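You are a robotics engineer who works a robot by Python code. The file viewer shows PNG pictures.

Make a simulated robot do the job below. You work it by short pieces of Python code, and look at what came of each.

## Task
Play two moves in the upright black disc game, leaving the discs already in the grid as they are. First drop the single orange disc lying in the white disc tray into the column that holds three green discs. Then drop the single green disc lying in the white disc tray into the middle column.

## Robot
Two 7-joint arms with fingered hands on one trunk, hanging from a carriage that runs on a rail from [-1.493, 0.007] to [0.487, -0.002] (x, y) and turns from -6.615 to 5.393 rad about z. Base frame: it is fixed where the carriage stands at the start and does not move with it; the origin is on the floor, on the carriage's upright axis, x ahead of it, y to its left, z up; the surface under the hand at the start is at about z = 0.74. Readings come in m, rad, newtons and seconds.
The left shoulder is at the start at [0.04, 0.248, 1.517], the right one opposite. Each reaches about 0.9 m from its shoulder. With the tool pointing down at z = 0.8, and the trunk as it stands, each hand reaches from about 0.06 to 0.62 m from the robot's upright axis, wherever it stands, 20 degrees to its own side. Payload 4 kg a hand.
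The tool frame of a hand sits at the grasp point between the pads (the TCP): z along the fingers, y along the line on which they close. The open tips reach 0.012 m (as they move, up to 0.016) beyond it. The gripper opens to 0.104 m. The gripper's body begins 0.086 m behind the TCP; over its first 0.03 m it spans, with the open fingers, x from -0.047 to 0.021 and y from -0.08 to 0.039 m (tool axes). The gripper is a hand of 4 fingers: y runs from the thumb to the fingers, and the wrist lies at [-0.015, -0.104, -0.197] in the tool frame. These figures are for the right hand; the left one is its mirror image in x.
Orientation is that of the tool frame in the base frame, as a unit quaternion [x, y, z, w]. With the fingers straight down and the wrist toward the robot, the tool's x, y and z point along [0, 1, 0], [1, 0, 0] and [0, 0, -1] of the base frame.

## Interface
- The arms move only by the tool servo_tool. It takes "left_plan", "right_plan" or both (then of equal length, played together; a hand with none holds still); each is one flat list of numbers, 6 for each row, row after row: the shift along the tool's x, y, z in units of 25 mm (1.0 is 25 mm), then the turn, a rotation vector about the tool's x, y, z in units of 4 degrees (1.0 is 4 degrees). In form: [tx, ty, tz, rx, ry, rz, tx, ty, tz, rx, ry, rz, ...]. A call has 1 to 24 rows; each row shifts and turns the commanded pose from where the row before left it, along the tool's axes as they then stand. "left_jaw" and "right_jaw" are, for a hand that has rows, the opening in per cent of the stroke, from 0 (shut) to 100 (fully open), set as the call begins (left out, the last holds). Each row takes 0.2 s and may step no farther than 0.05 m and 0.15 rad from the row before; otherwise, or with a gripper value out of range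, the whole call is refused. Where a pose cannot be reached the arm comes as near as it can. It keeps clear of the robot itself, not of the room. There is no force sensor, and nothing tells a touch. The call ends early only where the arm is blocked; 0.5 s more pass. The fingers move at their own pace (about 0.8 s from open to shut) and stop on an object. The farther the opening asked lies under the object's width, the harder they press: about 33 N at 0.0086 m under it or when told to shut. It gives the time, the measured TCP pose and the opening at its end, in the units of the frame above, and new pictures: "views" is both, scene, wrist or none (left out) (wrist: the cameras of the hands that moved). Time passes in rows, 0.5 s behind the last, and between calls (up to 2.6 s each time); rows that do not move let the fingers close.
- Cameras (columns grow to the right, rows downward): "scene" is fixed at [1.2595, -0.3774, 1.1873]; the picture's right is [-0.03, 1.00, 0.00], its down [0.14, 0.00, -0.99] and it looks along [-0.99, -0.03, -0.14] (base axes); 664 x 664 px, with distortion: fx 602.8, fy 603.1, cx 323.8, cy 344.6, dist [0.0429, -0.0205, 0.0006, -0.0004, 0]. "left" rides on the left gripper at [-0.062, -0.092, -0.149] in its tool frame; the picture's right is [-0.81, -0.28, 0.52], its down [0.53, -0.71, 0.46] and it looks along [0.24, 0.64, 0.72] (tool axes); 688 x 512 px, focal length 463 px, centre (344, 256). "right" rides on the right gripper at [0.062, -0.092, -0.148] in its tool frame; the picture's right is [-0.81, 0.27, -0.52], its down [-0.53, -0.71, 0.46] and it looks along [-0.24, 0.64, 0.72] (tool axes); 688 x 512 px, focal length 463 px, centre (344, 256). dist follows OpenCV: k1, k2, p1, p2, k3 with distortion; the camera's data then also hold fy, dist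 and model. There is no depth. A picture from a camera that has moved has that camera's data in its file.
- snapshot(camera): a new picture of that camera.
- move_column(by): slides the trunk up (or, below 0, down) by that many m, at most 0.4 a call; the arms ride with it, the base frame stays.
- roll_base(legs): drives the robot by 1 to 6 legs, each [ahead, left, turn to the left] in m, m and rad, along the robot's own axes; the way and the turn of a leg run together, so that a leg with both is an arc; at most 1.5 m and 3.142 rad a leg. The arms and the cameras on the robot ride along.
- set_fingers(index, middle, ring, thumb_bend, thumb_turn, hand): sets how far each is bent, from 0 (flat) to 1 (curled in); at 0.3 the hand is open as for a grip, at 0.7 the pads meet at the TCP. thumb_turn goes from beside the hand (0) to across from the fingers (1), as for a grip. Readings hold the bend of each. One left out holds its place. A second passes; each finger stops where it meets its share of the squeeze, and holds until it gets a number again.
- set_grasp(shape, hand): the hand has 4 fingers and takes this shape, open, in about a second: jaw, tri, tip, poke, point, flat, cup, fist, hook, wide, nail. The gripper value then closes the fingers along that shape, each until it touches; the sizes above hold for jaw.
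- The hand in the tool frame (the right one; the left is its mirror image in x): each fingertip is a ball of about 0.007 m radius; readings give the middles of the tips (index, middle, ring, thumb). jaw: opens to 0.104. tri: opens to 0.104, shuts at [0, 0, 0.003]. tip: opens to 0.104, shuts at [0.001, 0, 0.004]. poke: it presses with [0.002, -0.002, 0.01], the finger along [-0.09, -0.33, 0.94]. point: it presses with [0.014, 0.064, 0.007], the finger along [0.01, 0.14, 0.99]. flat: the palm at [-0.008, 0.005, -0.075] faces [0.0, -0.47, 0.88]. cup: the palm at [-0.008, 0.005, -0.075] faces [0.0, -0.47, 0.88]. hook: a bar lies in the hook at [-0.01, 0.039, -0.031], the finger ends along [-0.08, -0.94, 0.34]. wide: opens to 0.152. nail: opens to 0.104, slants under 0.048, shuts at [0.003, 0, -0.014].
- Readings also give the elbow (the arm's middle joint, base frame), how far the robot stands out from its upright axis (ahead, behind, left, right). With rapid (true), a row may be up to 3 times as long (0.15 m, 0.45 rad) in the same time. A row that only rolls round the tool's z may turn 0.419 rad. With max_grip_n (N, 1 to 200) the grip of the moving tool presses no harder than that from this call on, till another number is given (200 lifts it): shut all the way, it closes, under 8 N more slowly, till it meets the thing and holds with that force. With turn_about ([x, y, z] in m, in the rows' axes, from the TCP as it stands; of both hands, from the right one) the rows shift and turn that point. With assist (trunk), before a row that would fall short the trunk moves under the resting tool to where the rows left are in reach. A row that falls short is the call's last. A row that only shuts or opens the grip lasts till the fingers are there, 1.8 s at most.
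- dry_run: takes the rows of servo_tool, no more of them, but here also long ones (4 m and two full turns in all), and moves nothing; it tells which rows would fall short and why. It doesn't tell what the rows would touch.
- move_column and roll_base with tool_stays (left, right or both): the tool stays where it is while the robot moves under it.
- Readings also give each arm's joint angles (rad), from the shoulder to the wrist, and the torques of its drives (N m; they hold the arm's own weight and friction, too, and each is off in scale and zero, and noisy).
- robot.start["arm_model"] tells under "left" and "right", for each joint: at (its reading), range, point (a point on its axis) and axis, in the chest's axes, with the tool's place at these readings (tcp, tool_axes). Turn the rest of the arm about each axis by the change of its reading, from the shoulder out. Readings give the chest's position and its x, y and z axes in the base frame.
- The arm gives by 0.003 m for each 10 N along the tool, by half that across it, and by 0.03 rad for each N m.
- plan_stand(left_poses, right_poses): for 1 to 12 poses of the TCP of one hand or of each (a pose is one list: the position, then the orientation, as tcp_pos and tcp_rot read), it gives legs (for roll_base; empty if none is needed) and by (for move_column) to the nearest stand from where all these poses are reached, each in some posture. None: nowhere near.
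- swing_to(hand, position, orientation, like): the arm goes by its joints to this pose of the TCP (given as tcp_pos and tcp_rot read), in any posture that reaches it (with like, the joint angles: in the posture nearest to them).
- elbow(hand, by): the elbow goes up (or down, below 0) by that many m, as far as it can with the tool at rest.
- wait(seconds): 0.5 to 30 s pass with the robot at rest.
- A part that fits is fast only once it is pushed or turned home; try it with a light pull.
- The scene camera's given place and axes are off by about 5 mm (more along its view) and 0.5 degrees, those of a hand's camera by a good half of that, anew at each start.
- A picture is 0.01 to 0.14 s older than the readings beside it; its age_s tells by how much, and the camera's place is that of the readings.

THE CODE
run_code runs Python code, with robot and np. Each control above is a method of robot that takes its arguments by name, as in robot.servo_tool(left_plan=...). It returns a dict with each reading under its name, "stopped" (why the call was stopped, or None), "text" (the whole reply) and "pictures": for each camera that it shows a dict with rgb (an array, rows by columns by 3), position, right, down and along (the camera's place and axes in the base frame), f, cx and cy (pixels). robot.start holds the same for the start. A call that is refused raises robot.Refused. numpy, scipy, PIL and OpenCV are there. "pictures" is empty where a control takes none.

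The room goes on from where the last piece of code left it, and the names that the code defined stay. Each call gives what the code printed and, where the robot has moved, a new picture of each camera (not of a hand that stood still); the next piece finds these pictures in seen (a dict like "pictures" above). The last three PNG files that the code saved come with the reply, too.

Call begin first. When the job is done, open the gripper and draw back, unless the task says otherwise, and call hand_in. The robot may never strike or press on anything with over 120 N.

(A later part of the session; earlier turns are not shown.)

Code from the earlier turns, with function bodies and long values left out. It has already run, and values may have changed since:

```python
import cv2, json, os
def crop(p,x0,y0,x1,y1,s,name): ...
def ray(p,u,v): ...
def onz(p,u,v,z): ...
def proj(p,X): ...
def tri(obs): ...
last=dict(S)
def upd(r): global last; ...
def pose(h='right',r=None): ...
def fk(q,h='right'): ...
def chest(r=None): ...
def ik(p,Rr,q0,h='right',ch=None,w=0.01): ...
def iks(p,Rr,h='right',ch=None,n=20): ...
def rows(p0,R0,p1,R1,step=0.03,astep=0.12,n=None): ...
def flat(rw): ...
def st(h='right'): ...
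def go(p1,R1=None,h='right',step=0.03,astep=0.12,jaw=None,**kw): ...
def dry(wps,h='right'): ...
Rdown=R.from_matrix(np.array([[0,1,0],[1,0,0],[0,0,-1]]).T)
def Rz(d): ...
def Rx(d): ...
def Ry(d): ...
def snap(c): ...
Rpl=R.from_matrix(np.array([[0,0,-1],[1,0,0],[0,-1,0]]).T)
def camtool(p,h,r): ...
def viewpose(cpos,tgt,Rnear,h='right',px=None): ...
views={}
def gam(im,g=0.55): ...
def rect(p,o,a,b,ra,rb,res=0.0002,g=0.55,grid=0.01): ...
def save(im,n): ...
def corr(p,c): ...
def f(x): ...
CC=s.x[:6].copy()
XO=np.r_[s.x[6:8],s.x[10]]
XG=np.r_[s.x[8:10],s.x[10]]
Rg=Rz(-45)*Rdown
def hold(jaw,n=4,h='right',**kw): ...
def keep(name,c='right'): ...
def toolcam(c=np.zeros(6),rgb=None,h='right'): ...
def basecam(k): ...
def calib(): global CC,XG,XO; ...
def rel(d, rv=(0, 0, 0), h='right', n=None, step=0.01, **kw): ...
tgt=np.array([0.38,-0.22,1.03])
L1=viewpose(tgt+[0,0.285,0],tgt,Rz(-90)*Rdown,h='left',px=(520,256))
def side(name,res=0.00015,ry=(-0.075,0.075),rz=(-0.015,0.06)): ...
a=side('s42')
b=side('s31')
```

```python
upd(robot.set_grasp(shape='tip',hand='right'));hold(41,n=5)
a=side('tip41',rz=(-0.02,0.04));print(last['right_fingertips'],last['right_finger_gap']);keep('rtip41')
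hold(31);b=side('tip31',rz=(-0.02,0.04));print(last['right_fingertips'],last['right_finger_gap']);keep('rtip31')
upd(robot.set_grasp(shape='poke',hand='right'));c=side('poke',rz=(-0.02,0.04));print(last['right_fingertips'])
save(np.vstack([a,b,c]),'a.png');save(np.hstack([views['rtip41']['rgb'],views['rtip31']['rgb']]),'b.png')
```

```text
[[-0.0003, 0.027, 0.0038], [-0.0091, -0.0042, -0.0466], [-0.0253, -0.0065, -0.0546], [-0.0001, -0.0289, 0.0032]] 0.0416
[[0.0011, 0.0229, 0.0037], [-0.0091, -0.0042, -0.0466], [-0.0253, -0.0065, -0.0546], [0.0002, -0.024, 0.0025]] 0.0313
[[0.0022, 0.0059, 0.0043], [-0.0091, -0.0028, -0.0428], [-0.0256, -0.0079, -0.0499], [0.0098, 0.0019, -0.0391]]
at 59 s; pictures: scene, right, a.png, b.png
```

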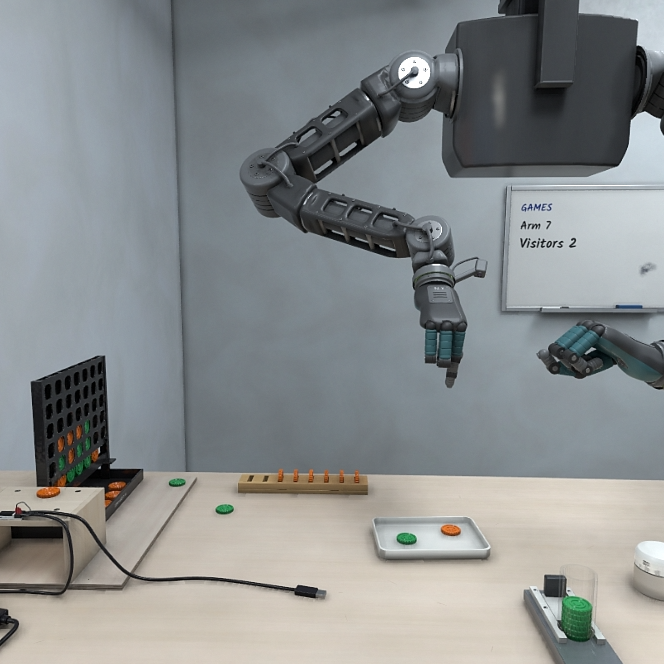

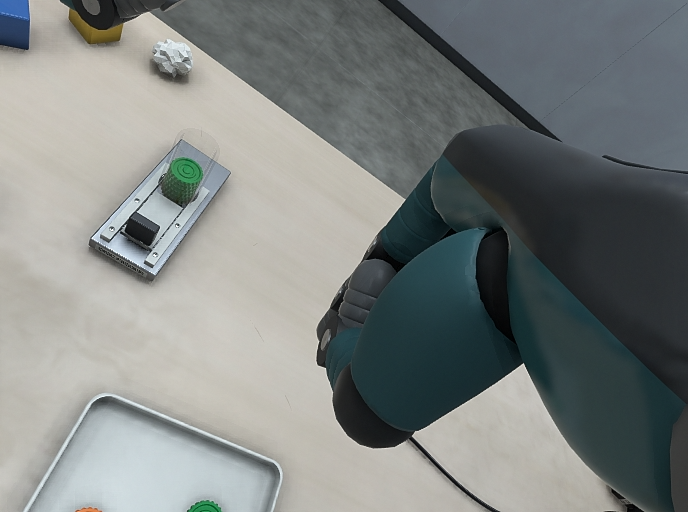

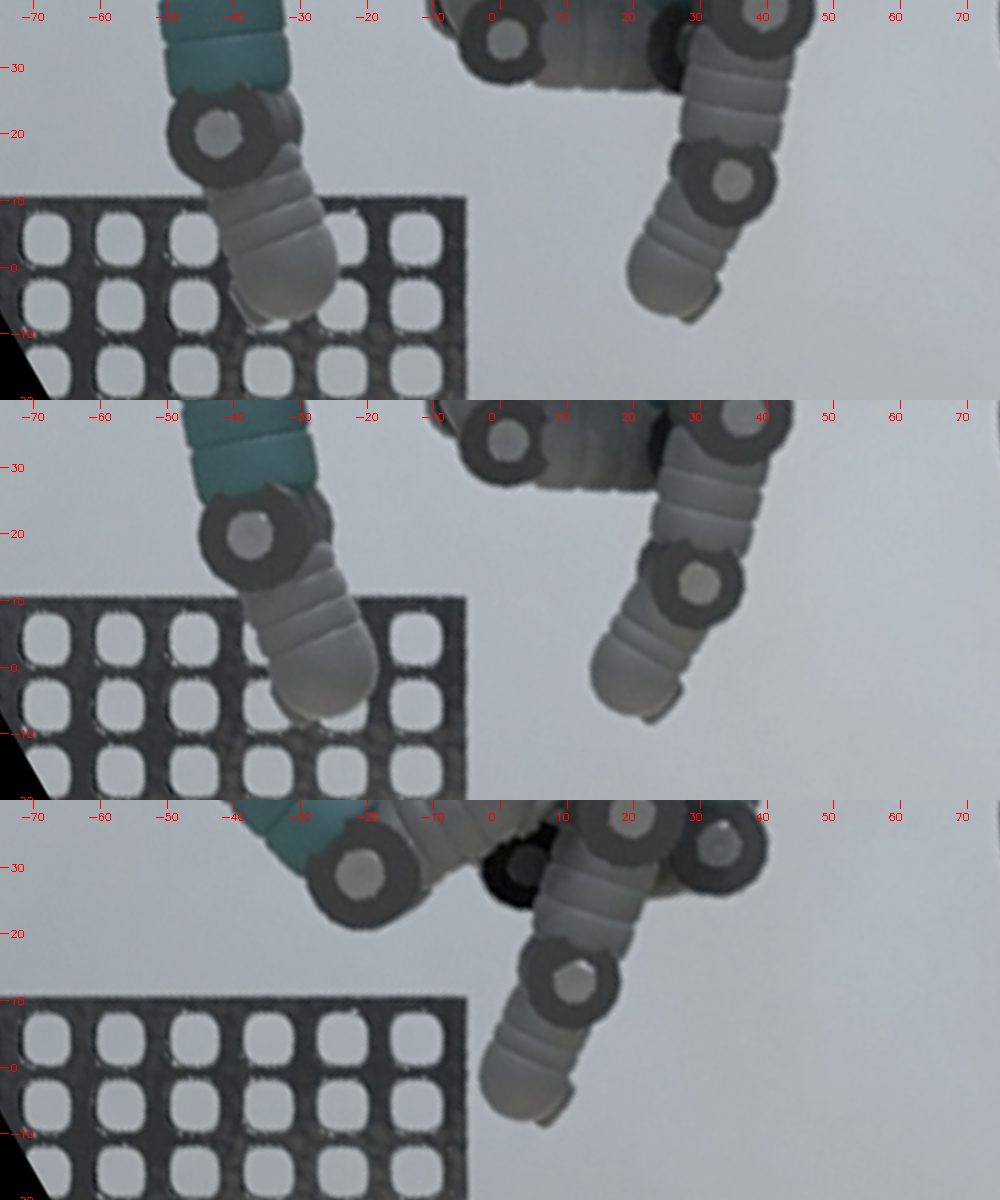

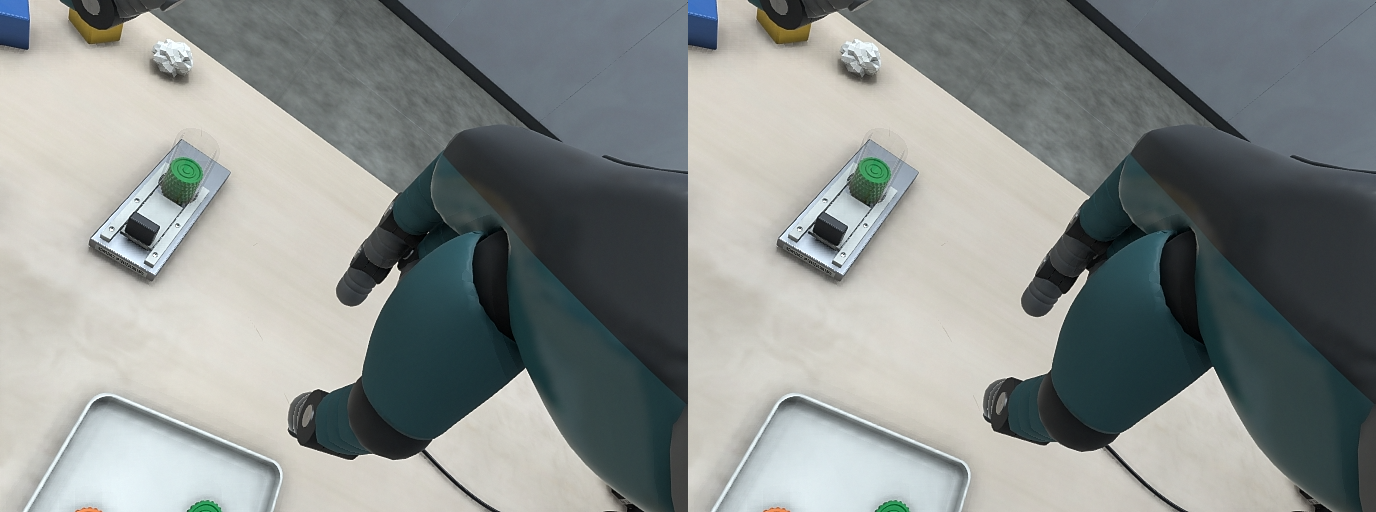

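```python
go(L1[0]+[0.02,0.10,0.03],L1[1],h='left')
upd(robot.set_grasp(shape='tip',hand='right'))
Rg=Rz(-53)*Rdown
XO2=np.array([0.3085,-0.1952,XO[2]])
go([XO2[0]-0.01,XO2[1]-0.01,0.84],Rg,jaw=40);upd(robot.wait(seconds=0.7));keep('h3')
go([XO2[0],XO2[1],0.80],Rg,step=0.01);upd(robot.wait(seconds=0.7));v=keep('h4');st();print(last['right_fingertips'])
save(np.hstack([rect(corr(basecam(k),CC),[0,0,XO[2]],[1,0,0],[0,1,0],(0.265,0.365),(-0.245,-0.145),0.00015,g=1) for k in ('h3','h4')]),'a.png')
```

```text
err [-0.0003  0.0006  0.001 ] [ 0.1652 -0.1152  0.249 ]
  err [0.0018 0.0004 0.    ] [-0.145   0.0723 -0.2751]
  err [-0.002  -0.0001 -0.0006] [-0.2537  0.036   0.0873]
t 65.7 right [ 0.3063 -0.1958  0.7996] x [ 0.7977  0.603  -0.0025] y [ 0.603  -0.7977  0.0013] z [-0.0013 -0.0025 -1.    ] gap 0.0406 
  q [0.007, 0.382, -1.026, 1.342, -0.405, -1.304, 2.122] elbow [0.0581, -0.3457, 1.2053] chest [0.001, 0.0004, 1.5158]
[[-0.001, 0.0282, 0.004], [-0.009, -0.0034, -0.0472], [-0.0251, -0.007, -0.0553], [-0.0003, -0.0283, 0.0026]]
at 66 s; pictures: scene, right, left, a.png
```

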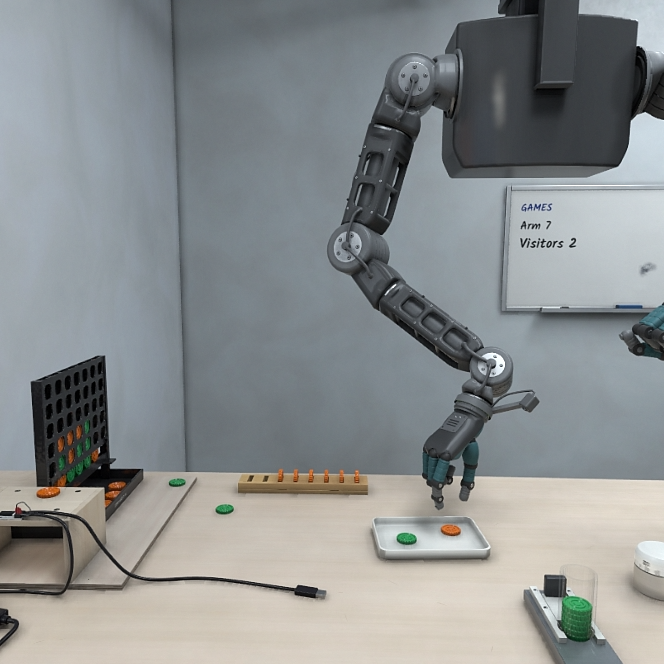

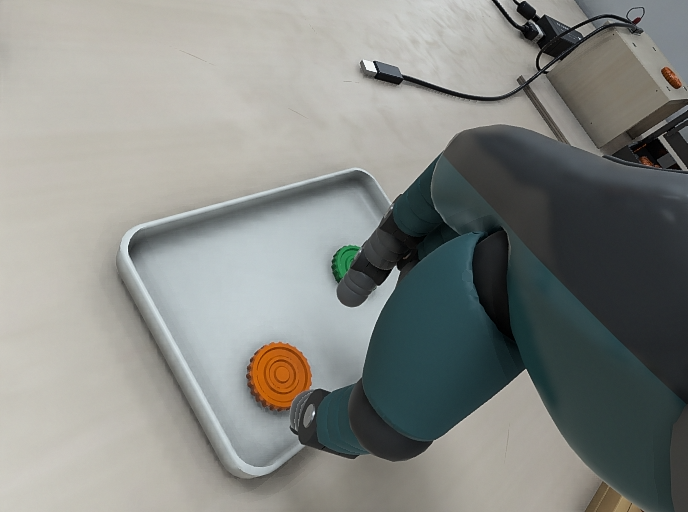

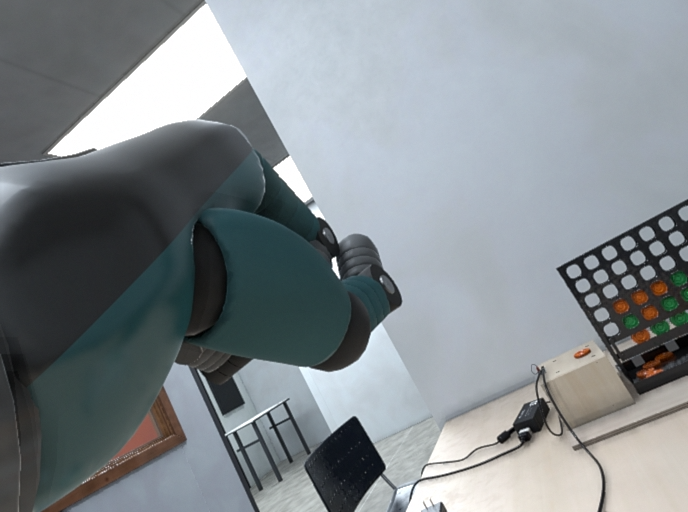

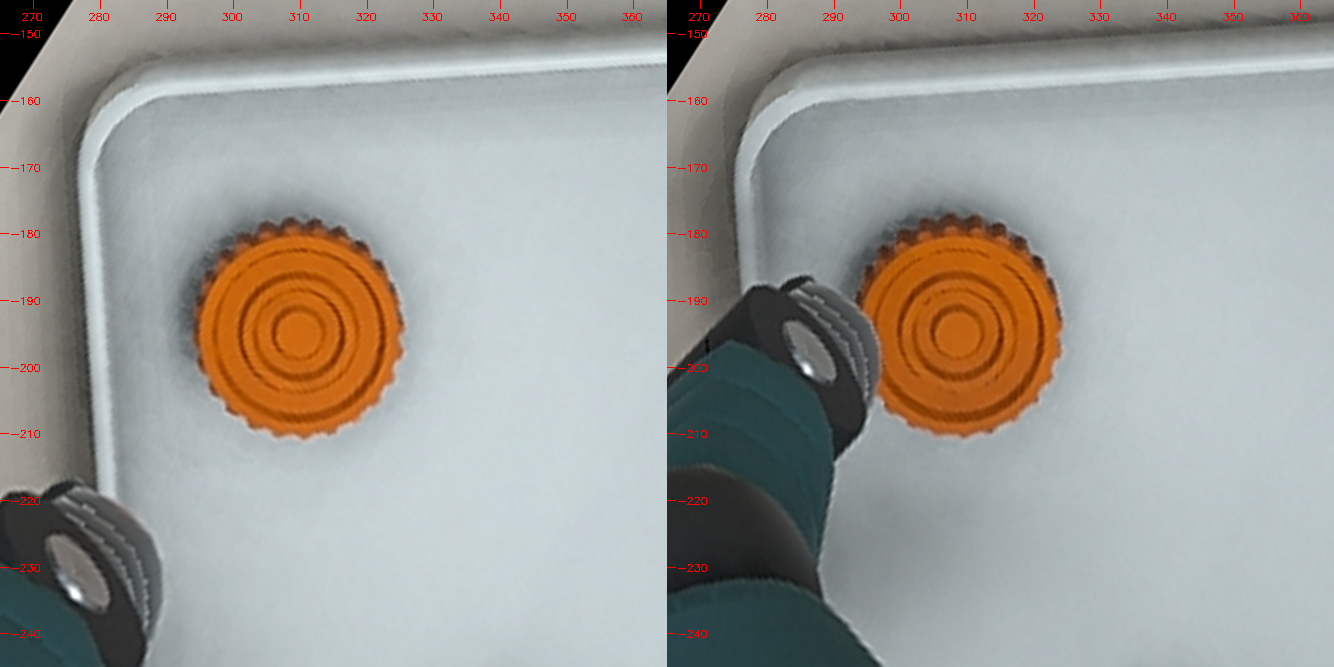

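```python
XO2=np.array([0.3092,-0.1950,XO[2]])
def toolrect(k,z,res=0.0001,r=0.04):
    tc=toolcam(CC,views[k]['rgb'])
    return rect(tc,[0,0,z],[0,1,0],[1,0,0],(-r,r),(-0.03,0.03),res,g=0.8,grid=0.005)
p,_=pose()
rel([XO2[0]-0.3068,XO2[1]+0.1955,0.770-0.7998],step=0.008);upd(robot.wait(seconds=0.7));st();keep('h5')
z=pose()[0][2]-XO[2];print(z)
save(toolrect('h5',z),'a.png')
```

```text
t 67.6 right [ 0.3097 -0.1948  0.7713] x [ 0.7977  0.603  -0.0025] y [ 0.603  -0.7977  0.0013] z [-0.0013 -0.0025 -1.    ] gap 0.0406 
  q [0.031, 0.319, -1.03, 1.187, -0.429, -1.222, 2.159] elbow [0.0644, -0.3276, 1.2042] chest [0.001, 0.0004, 1.5158]
0.020038764729372938
at 68 s; pictures: scene, right, a.png
```

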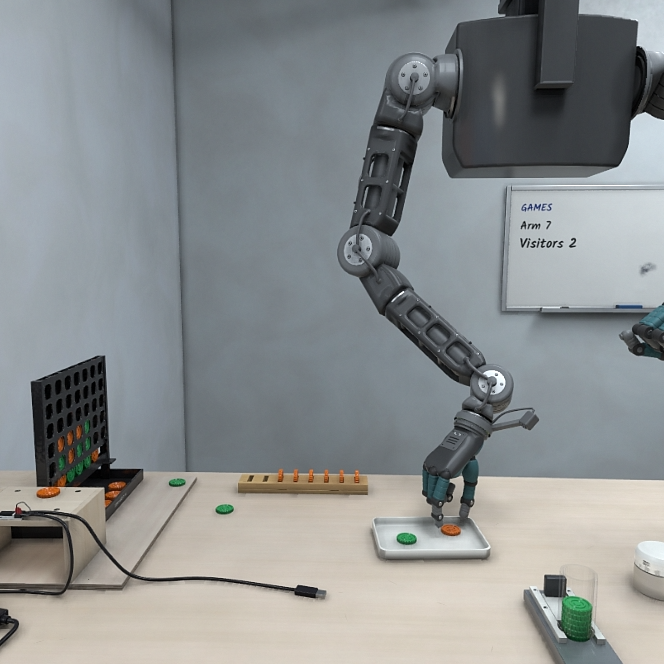

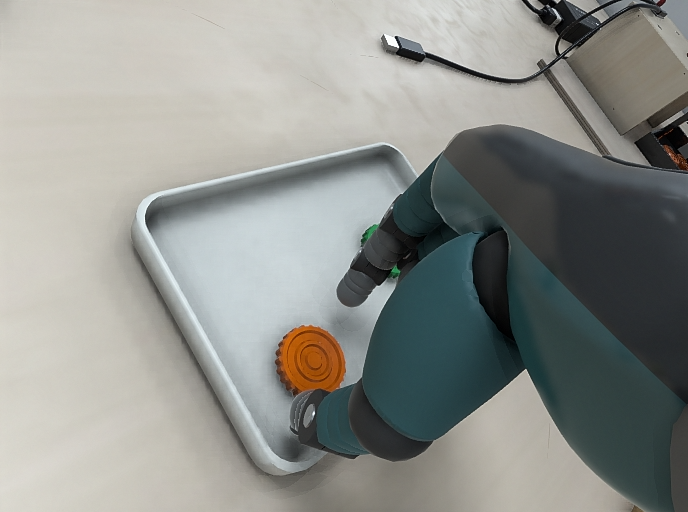

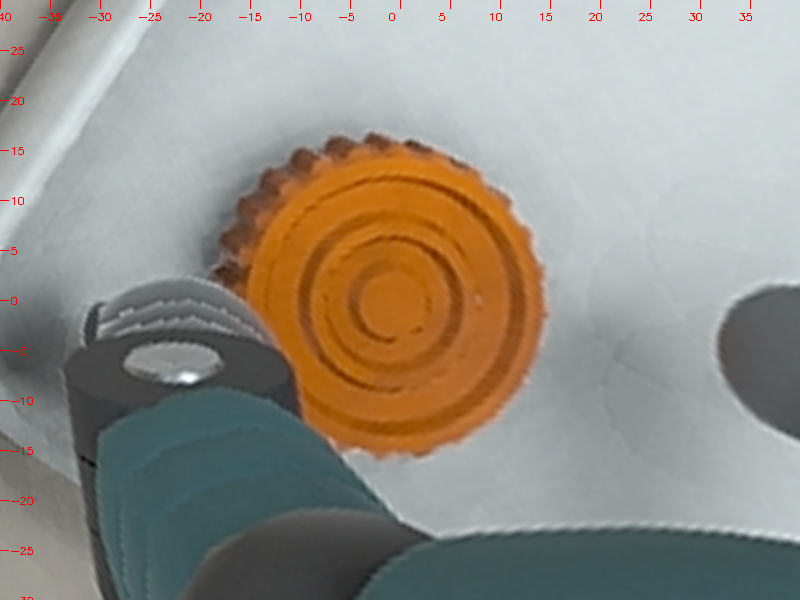

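```python
def trel(d,rv=(0,0,0),n=1,h='right',**kw):
    row=np.r_[np.array(d)/0.025,np.array(rv)/4]/n
    return upd(robot.servo_tool(**{h+'_plan':flat([row]*n)},**kw))
def shift(a,b,c,r=18):
    ga=cv2.GaussianBlur(a.astype(np.float32).mean(2),(0,0),0.8);gb=cv2.GaussianBlur(b.astype(np.float32).mean(2),(0,0),0.8)
    x,y=int(round(c[0])),int(round(c[1]));T=ga[y-r:y+r+1,x-r:x+r+1]
    m=cv2.matchTemplate(gb[y-r-15:y+r+16,x-r-15:x+r+16],T,cv2.TM_CCOEFF_NORMED);_,_,_,l=cv2.minMaxLoc(m)
    W=np.array([[1,0,x-r+l[0]-15],[0,1,y-r+l[1]-15]],np.float32)
    try:cc,W=cv2.findTransformECC(T,gb,W,cv2.MOTION_TRANSLATION,(3,100,1e-5),None,1)
    except Exception as e: print('ecc fail')
    return W[:,2]-[x-r,y-r]
trel([-0.001,-0.0003,0.010],n=3);upd(robot.wait(seconds=0.5));prev=keep('d0');print(last['right_tcp_pos'],last['right_fingertips'],last['right_joint torques'])
c=proj(toolcam(CC),[0.0008,-0.0004,0.010])[0]
for i in range(1,5):
    trel([0,0,0.001]);upd(robot.wait(seconds=0.5));v=keep('d%d'%i)
    d=shift(prev['rgb'],v['rgb'],c);c=c+d;prev=v
    print(i,d,last['right_tcp_pos'],np.array(last['right_fingertips'])[[0,3]].ravel(),last['right_joint torques'])
save(toolrect('d4',0.006),'a.png')
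```

```text
[0.3079, -0.1951, 0.7627] [[-0.001, 0.0282, 0.004], [-0.009, -0.0034, -0.0472], [-0.0251, -0.007, -0.0553], [-0.0003, -0.0283, 0.0026]] [4.17, 0.91, 1.62, 5.66, -0.56, -0.49, -0.07]
1 [ 1.379  -1.2285] [0.3083, -0.1953, 0.7604] [-0.001   0.0282  0.004  -0.0003 -0.0283  0.0026] [4.4, 0.18, 1.44, 5.5, -0.57, -0.49, -0.08]
2 [ 1.3538 -0.597 ] [0.3082, -0.1938, 0.7584] [-0.001   0.0282  0.004  -0.0003 -0.0283  0.0026] [4.3, 0.51, 1.3, 5.53, -0.58, -0.49, -0.02]
3 [ 1.2732 -0.6547] [0.3088, -0.194, 0.7594] [-0.001   0.0282  0.004  -0.0003 -0.0283  0.0026] [4.39, 0.26, 1.23, 5.7, -0.58, -0.51, -0.01]
4 [ 1.4089 -0.7039] [0.3086, -0.1954, 0.7572] [-0.001   0.0282  0.004  -0.0003 -0.0283  0.0026] [4.31, 0.21, 1.29, 5.88, -0.54, -0.49, -0.05]
at 73 s; pictures: scene, right, a.png
```

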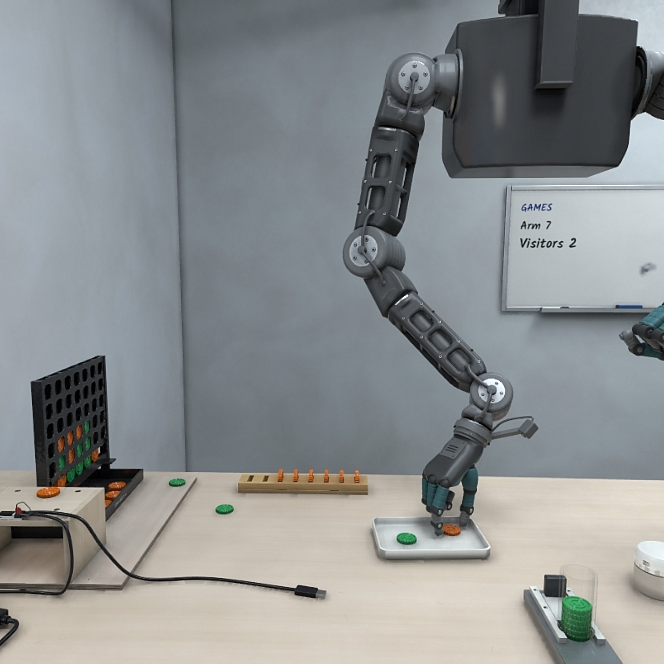

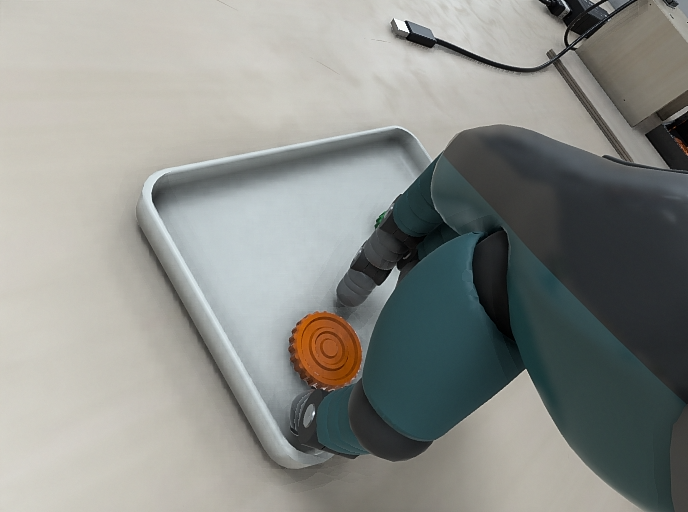

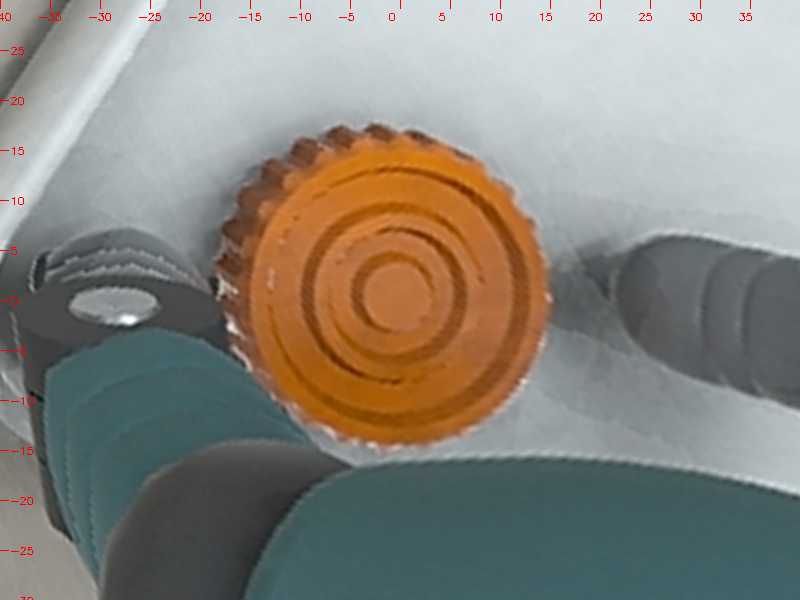

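```python
def touchdown(c,prev,nmax=7,dz=0.0006,tag='e'):
    ft0=np.array(last['right_fingertips'])[[0,3]];p0=prev
    for i in range(nmax):
        trel([0,0,dz]);upd(robot.wait(seconds=0.5));v=keep(tag+str(i))
        d=shift(prev['rgb'],v['rgb'],c);c=c+d;prev=v
        fi=shift(p0['rgb'],v['rgb'],(356,283),12);ft=shift(p0['rgb'],v['rgb'],(308,414),12)
        print(i,d,'idx',fi,'th',ft,last['right_tcp_pos'],np.array(last['right_fingertips'])[[0,3]].ravel(),last['right_joint torques'])
        if d[0]<0.6*1350*dz or np.linalg.norm(fi)>0.6 or np.linalg.norm(ft)>0.6:break
    return c,prev
c,prev=touchdown(c,prev)
```

```text
0 [ 1.306  -0.6867] idx [0.0834 0.0648] th [ 0.0295 -0.0052] [0.3087, -0.1937, 0.7555] [-0.001   0.0282  0.004  -0.0003 -0.0283  0.0026] [4.39, 0.05, 1.48, 5.72, -0.55, -0.47, -0.01]
1 [-0.0156 -0.0714] idx [0.0843 0.0446] th [ 0.0009 -0.0154] [0.3087, -0.1937, 0.7555] [-0.001   0.0282  0.004  -0.0003 -0.0283  0.0026] [4.11, 0.39, 1.34, 5.75, -0.56, -0.5, -0.03]
at 75 s; pictures: scene
```

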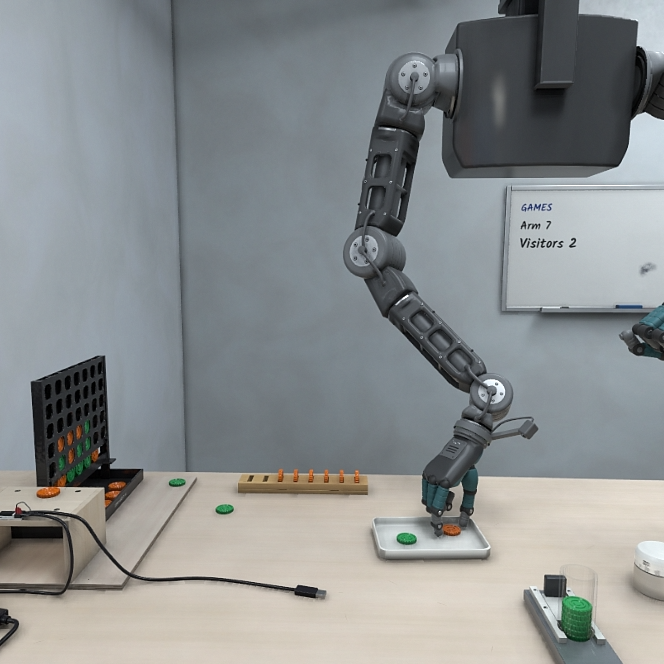

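```python
c,prev=touchdown(c,prev,nmax=2,dz=0.001,tag='f')
save(toolrect('f0',0.004),'a.png')
```

```text
0 [0.2256 0.6917] idx [0.1824 0.4922] th [ 0.0109 -0.0029] [0.309, -0.1939, 0.7552] [-0.001   0.0282  0.004  -0.0003 -0.0283  0.0026] [3.77, 0.05, 1.26, 4.71, -0.38, -0.28, -0.03]
at 76 s; pictures: scene, a.png
```

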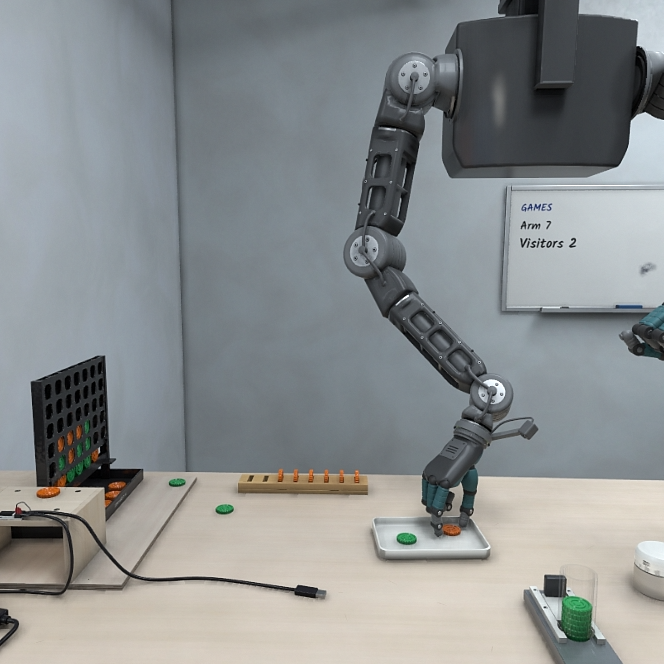

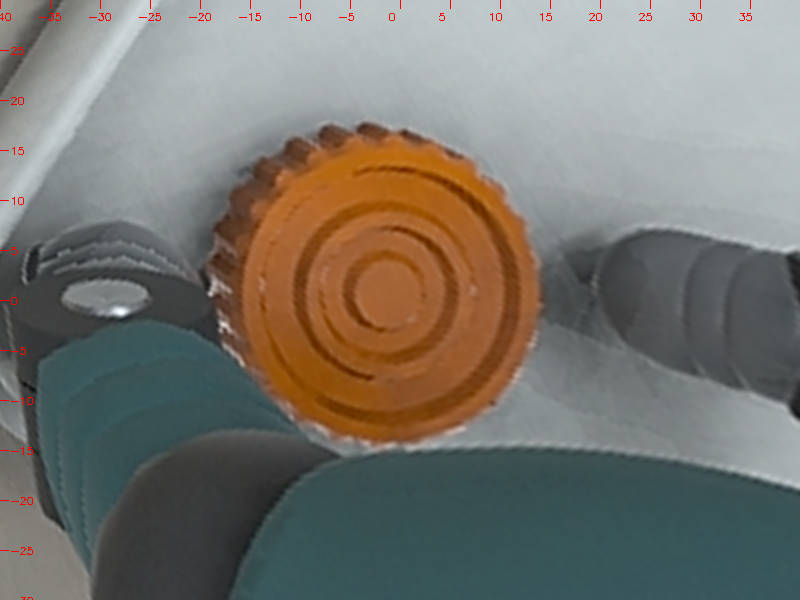

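```python
trel([0,-0.0003,-0.0007]);print(last['right_joint torques'])
hold(0,n=1,max_grip_n=5);upd(robot.wait(seconds=0.7));v=keep('c1');st();print(last['right_fingertips'],last['right_joint torques'])
save(toolrect('c1',0.0047),'a.png')
```

```text
[4.26, 1.02, 1.71, 5.84, -0.39, -0.27, -0.1]
t 77.8 right [ 0.3096 -0.1957  0.7559] x [ 0.7989  0.6015 -0.0025] y [ 0.6015 -0.7989  0.0013] z [-0.0013 -0.0025 -1.    ] gap 0.026 
  q [0.045, 0.284, -1.033, 1.098, -0.449, -1.176, 2.185] elbow [0.069, -0.3144, 1.1947] chest [0.0011, 0.0003, 1.5158]
[[-0.0001, 0.0201, 0.0045], [-0.0097, -0.0037, -0.0532], [-0.0253, -0.0069, -0.0603], [-0.0011, -0.0207, 0.0031]] [3.46, 0.42, 0.89, 5.1, -0.26, -0.22, -0.01]
at 78 s; pictures: scene, right, a.png
```

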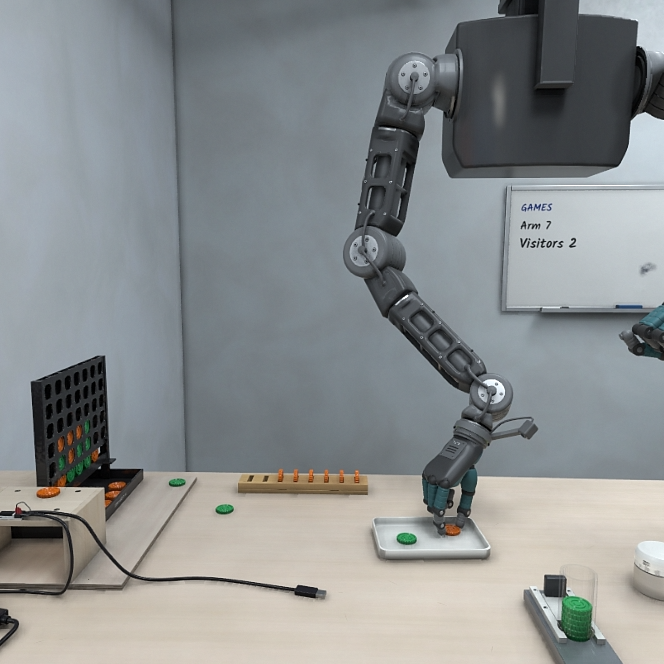

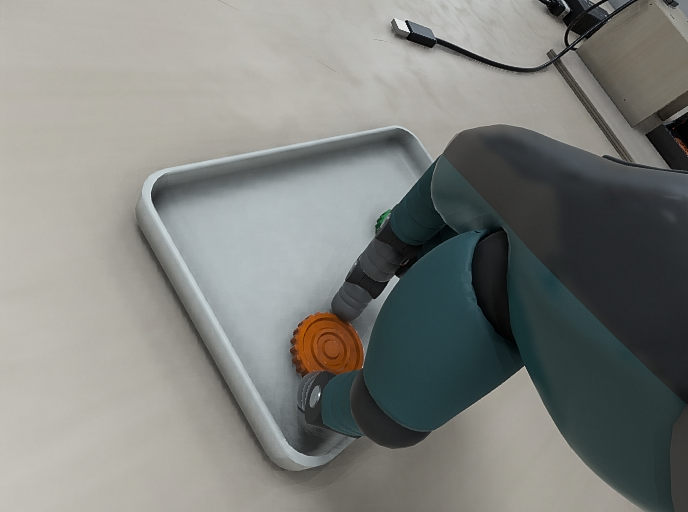

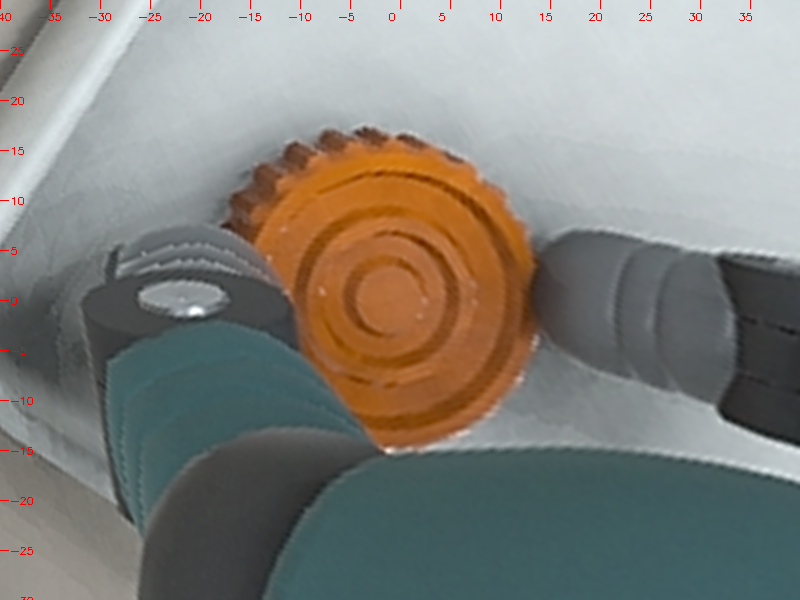

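```python
trel([0,0,-0.015],n=5);upd(robot.wait(seconds=0.7));v=keep('c2');st();print(last['right_fingertips'],last['right_joint torques'])
save(toolrect('c2',0.0047),'a.png')
```

```text
t 79.8 right [ 0.3071 -0.194   0.7718] x [ 0.7989  0.6015 -0.0044] y [ 0.6015 -0.7989  0.0006] z [-0.0032 -0.0032 -1.    ] gap 0.0218 
  q [0.04, 0.323, -1.045, 1.183, -0.421, -1.223, 2.169] elbow [0.0658, -0.3239, 1.1981] chest [0.001, 0.0004, 1.5155]
[[0.0008, 0.0157, 0.0033], [-0.0089, -0.0034, -0.0566], [-0.0244, -0.0047, -0.0643], [-0.0006, -0.0163, 0.0035]] [3.91, 1.39, 1.96, 5.89, -0.5, -0.54, -0.05]
at 80 s; pictures: scene, right, a.png
```

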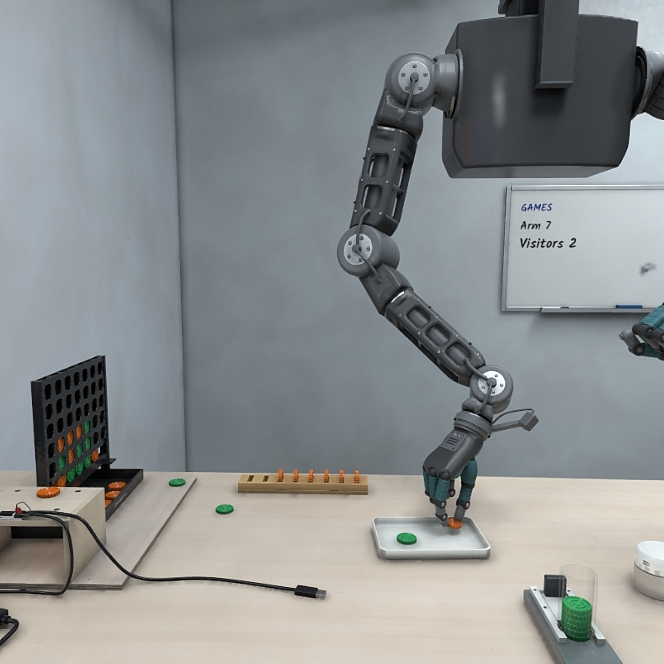

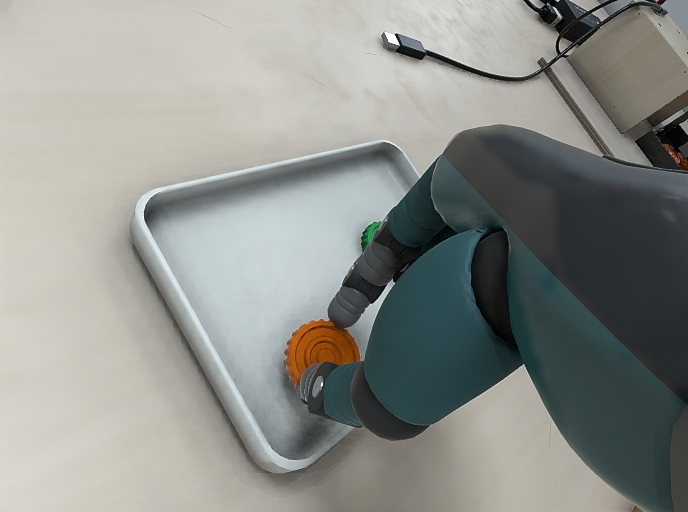

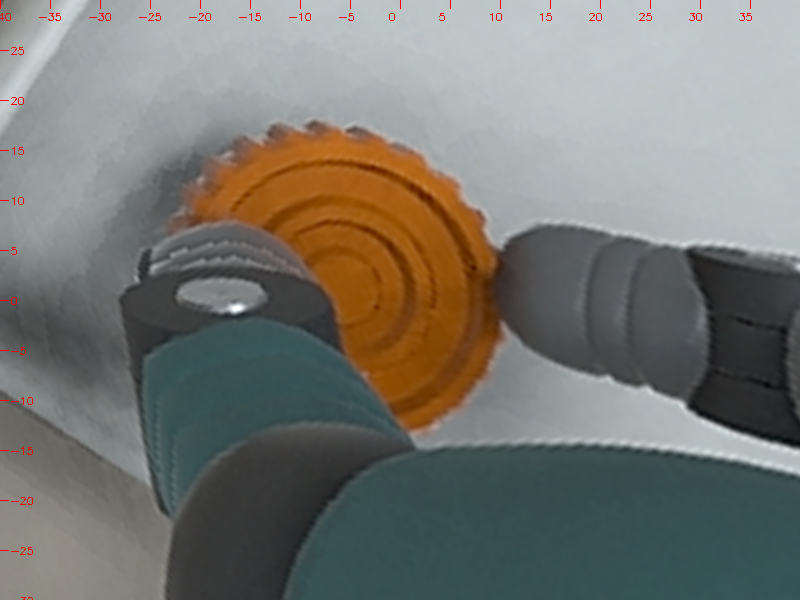

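```python
crop(seen['scene'],415,490,495,560,10,'a.png')
```

```text
at 80 s; pictures: a.png
```

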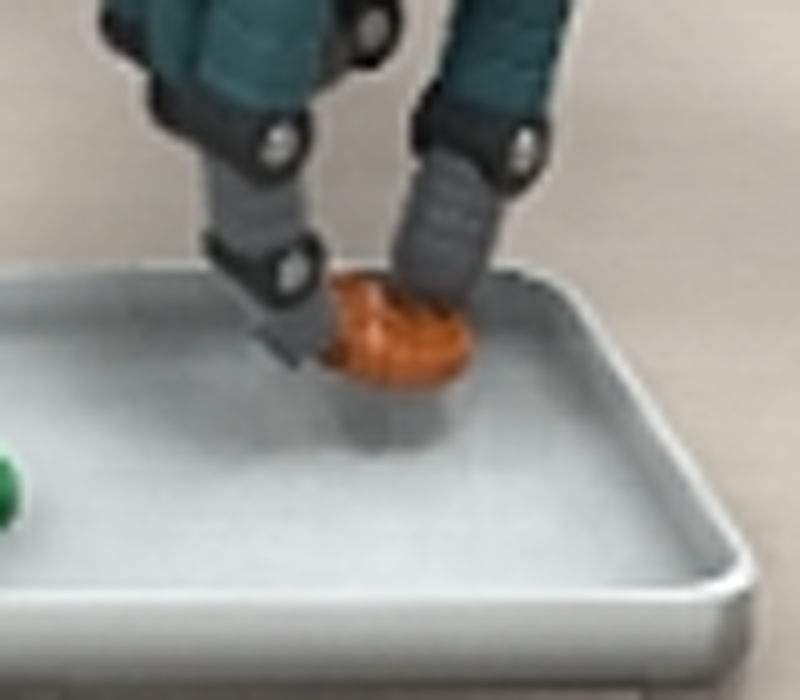

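```python
rel([0,0,-0.004],n=2)
rel([0.033,-0.0175,0],n=6);keep('c3');print(last['right_finger_gap'])
rel([0,0,-0.006],n=3);keep('c4');print(last['right_finger_gap'],last['right_joint torques'])
hold(32,n=3);hold(42,n=3)
rel([0,0,0.04],n=4);upd(robot.wait(seconds=0.7));keep('c5');st()
save(np.hstack([views[k]['rgb'][200:480,200:440] for k in('c3','c4','c5')]),'a.png')
```

```text
0.0203
0.0203 [5.87, 0.86, 1.38, 5.77, -0.61, -0.41, -0.02]
t 87.6 right [ 0.3416 -0.2131  0.8014] x [ 0.7992  0.601  -0.0044] y [ 0.601  -0.7992  0.0006] z [-0.0032 -0.0032 -1.    ] gap 0.0442 
  q [0.066, 0.391, -1.009, 1.297, -0.354, -1.262, 2.082] elbow [0.0774, -0.3507, 1.209] chest [0.001, 0.0004, 1.5158]
at 88 s; pictures: scene, right, a.png
```

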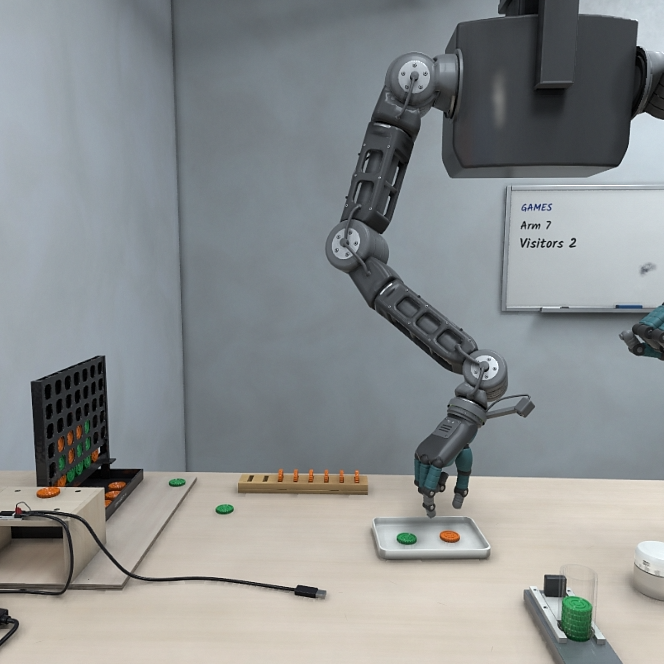

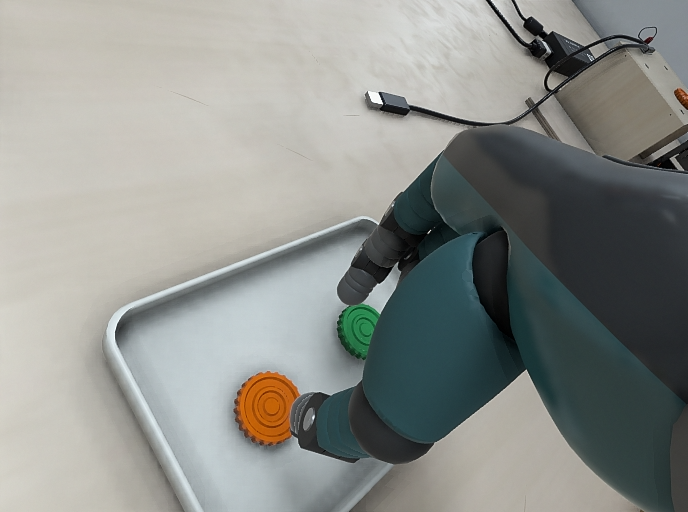

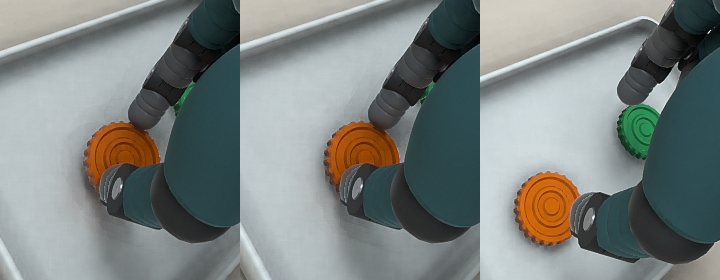

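```python
XO3=onz(corr(basecam('c5'),CC),271.5,406,XO[2]);print(XO3)
upd(robot.set_grasp(shape='nail',hand='right'))
Rg=Rz(-37)*Rdown
mid=np.array([0.0015,0,0])
go(np.r_[XO3[:2],0.785]-Rg.apply(mid),Rg,step=0.01,jaw=39);upd(robot.wait(seconds=0.7));keep('n1');st();print(last['right_fingertips'])
a=rect(corr(basecam('n1'),CC),[0,0,XO[2]],[1,0,0],[0,1,0],(0.265,0.405),(-0.265,-0.145),0.0002,g=1)
save(a,'a.png')
```

```text
[ 0.3325 -0.2002  0.7513]
  err [ 0.0001 -0.0004 -0.0021] [ 0.1023 -0.2051 -0.0236]
t 90.3 right [ 0.3322 -0.2004  0.7833] x [0.6036 0.7973 0.0045] y [ 0.7973 -0.6036 -0.    ] z [ 0.0027  0.0036 -1.    ] gap 0.041 
  q [0.066, 0.435, -1.1, 1.278, -0.435, -1.086, 2.004] elbow [0.0735, -0.3603, 1.2115] chest [0.001, 0.0004, 1.5158]
[[0.0025, 0.0265, -0.0137], [-0.0088, -0.0043, -0.0475], [-0.0248, -0.0072, -0.0557], [0.0014, -0.0282, -0.0154]]
at 90 s; pictures: scene, right, a.png
```

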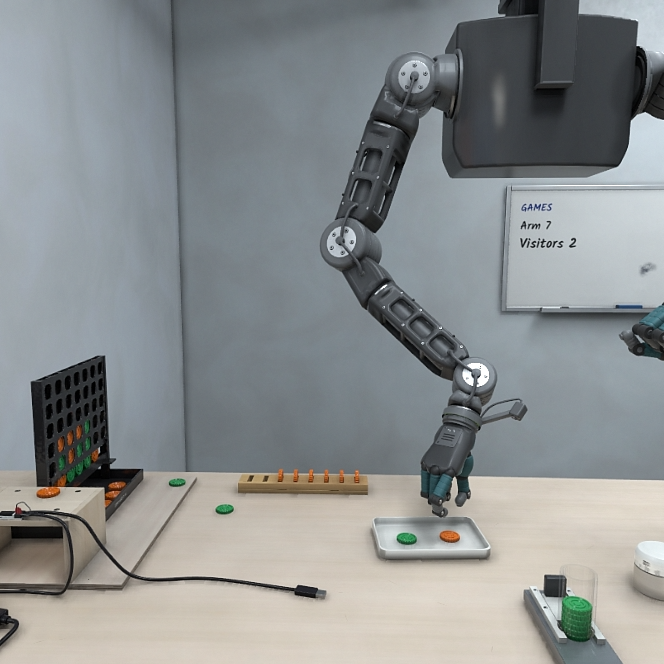

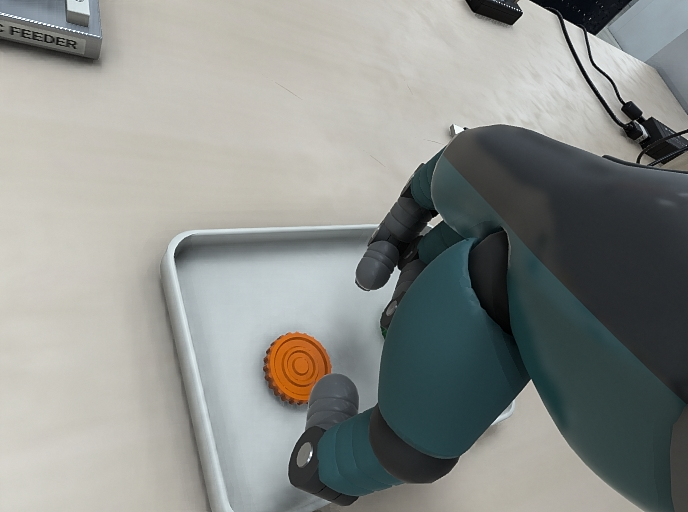

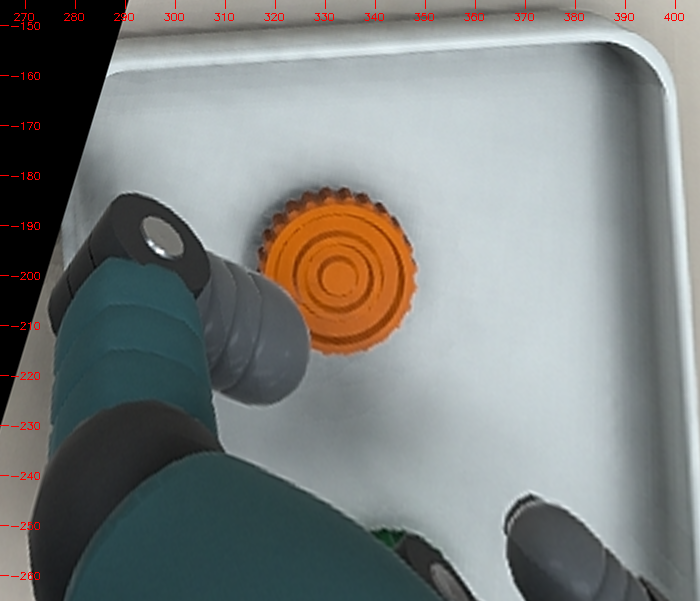

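```python
XO3=np.array([0.3326,-0.2003,XO[2]])
rel([0,0,0.02]);upd(robot.set_grasp(shape='tip',hand='right'))
Rg=Rz(-60)*Rdown
go(np.r_[XO3[:2],0.772],Rg,step=0.01,jaw=40);upd(robot.wait(seconds=0.7));keep('m1');st()
save(toolrect('m1',pose()[0][2]-XO[2]),'a.png')
```

```text
err [-0.0007 -0.0024  0.0001] [ 0.0296 -0.1106  0.1285]
t 94.3 right [ 0.332  -0.2026  0.7722] x [0.8637 0.5041 0.0019] y [ 0.5041 -0.8637  0.0005] z [ 0.0019  0.0005 -1.    ] gap 0.0423 
  q [0.073, 0.274, -0.983, 1.115, -0.391, -1.243, 2.19] elbow [0.0839, -0.3118, 1.1968] chest [0.0001, 0.0, 1.5164]
at 94 s; pictures: scene, right, a.png
```

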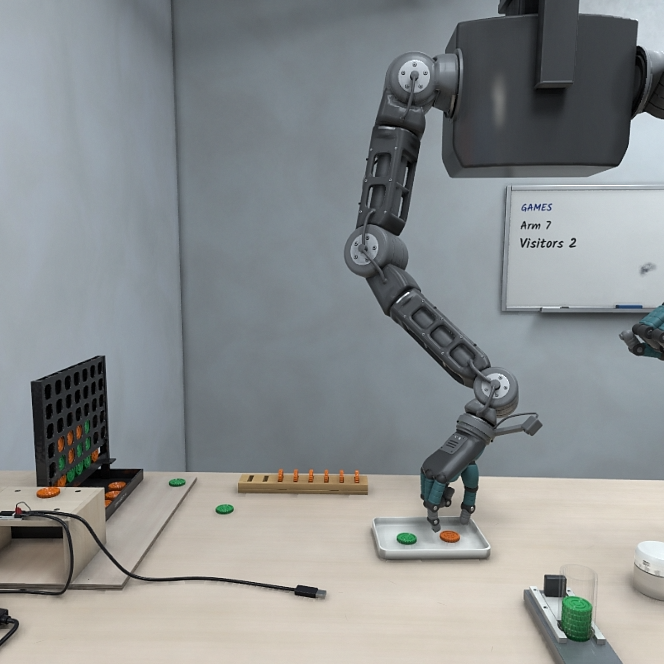

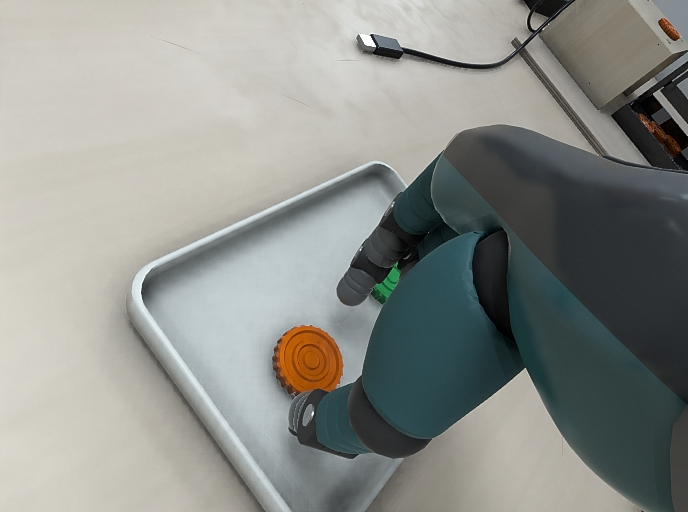

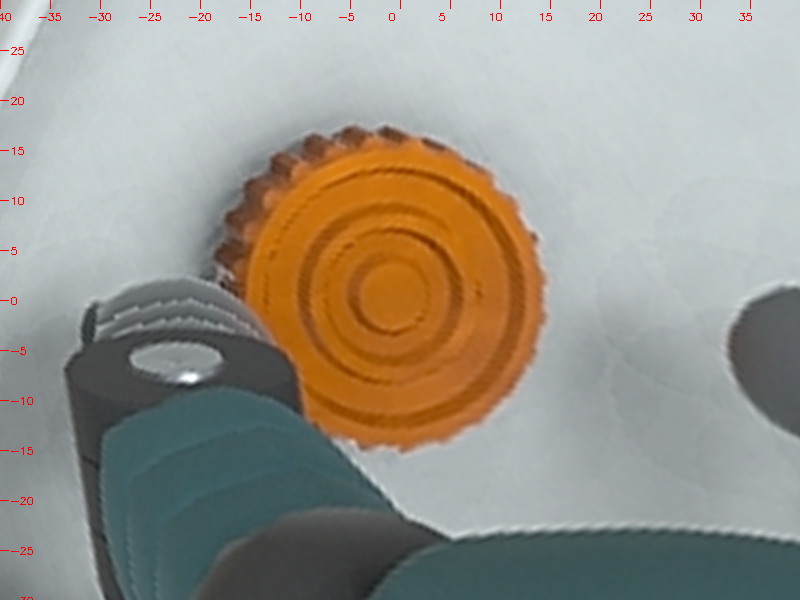

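```python
trel([0,-0.0003,0.0147],n=5);print(last['right_joint torques'])
hold(29,n=4);keep('m2');print(last['right_finger_gap'],last['right_joint torques'])
trel([0,0.015,0],n=6);keep('m3');print(last['right_finger_gap'],last['right_joint torques'])
hold(42,n=4);trel([0,0,-0.045],n=5)
upd(robot.set_grasp(shape='nail',hand='right'))
Rg=Rz(-42)*Rdown
go(np.array([0.3395,-0.213,0.775])-Rg.apply(mid),Rg,step=0.01,jaw=39);upd(robot.wait(seconds=0.7));keep('n2');st();print(last['right_fingertips'])
save(toolrect('n2',pose()[0][2]-XO[2]),'a.png')
save(np.hstack([views[k]['rgb'][200:480,200:440] for k in('m2','m3')]),'b.png')
```

```text
[5.39, -0.22, 1.29, 5.37, -0.64, -0.37, 0.01]
0.0332 [5.43, -0.07, 1.3, 5.64, -0.57, -0.49, 0.01]
0.033 [5.83, -0.14, 1.53, 5.54, -0.53, -0.47, -0.03]
  err [-0.0009  0.0008  0.0009] [-0.0581 -0.1513 -0.0983]
t 103.6 right [ 0.3373 -0.2134  0.7759] x [0.6704 0.742  0.001 ] y [ 0.742  -0.6704  0.0026] z [ 0.0026 -0.001  -1.    ] gap 0.0413 
  q [0.084, 0.408, -1.08, 1.213, -0.41, -1.096, 2.047] elbow [0.0774, -0.3524, 1.209] chest [0.0001, 0.0, 1.5159]
[[0.0006, 0.0265, -0.0141], [-0.0086, -0.0035, -0.0472], [-0.0249, -0.0065, -0.0554], [0.0017, -0.028, -0.0145]]
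at 104 s; pictures: scene, right, a.png, b.png
```

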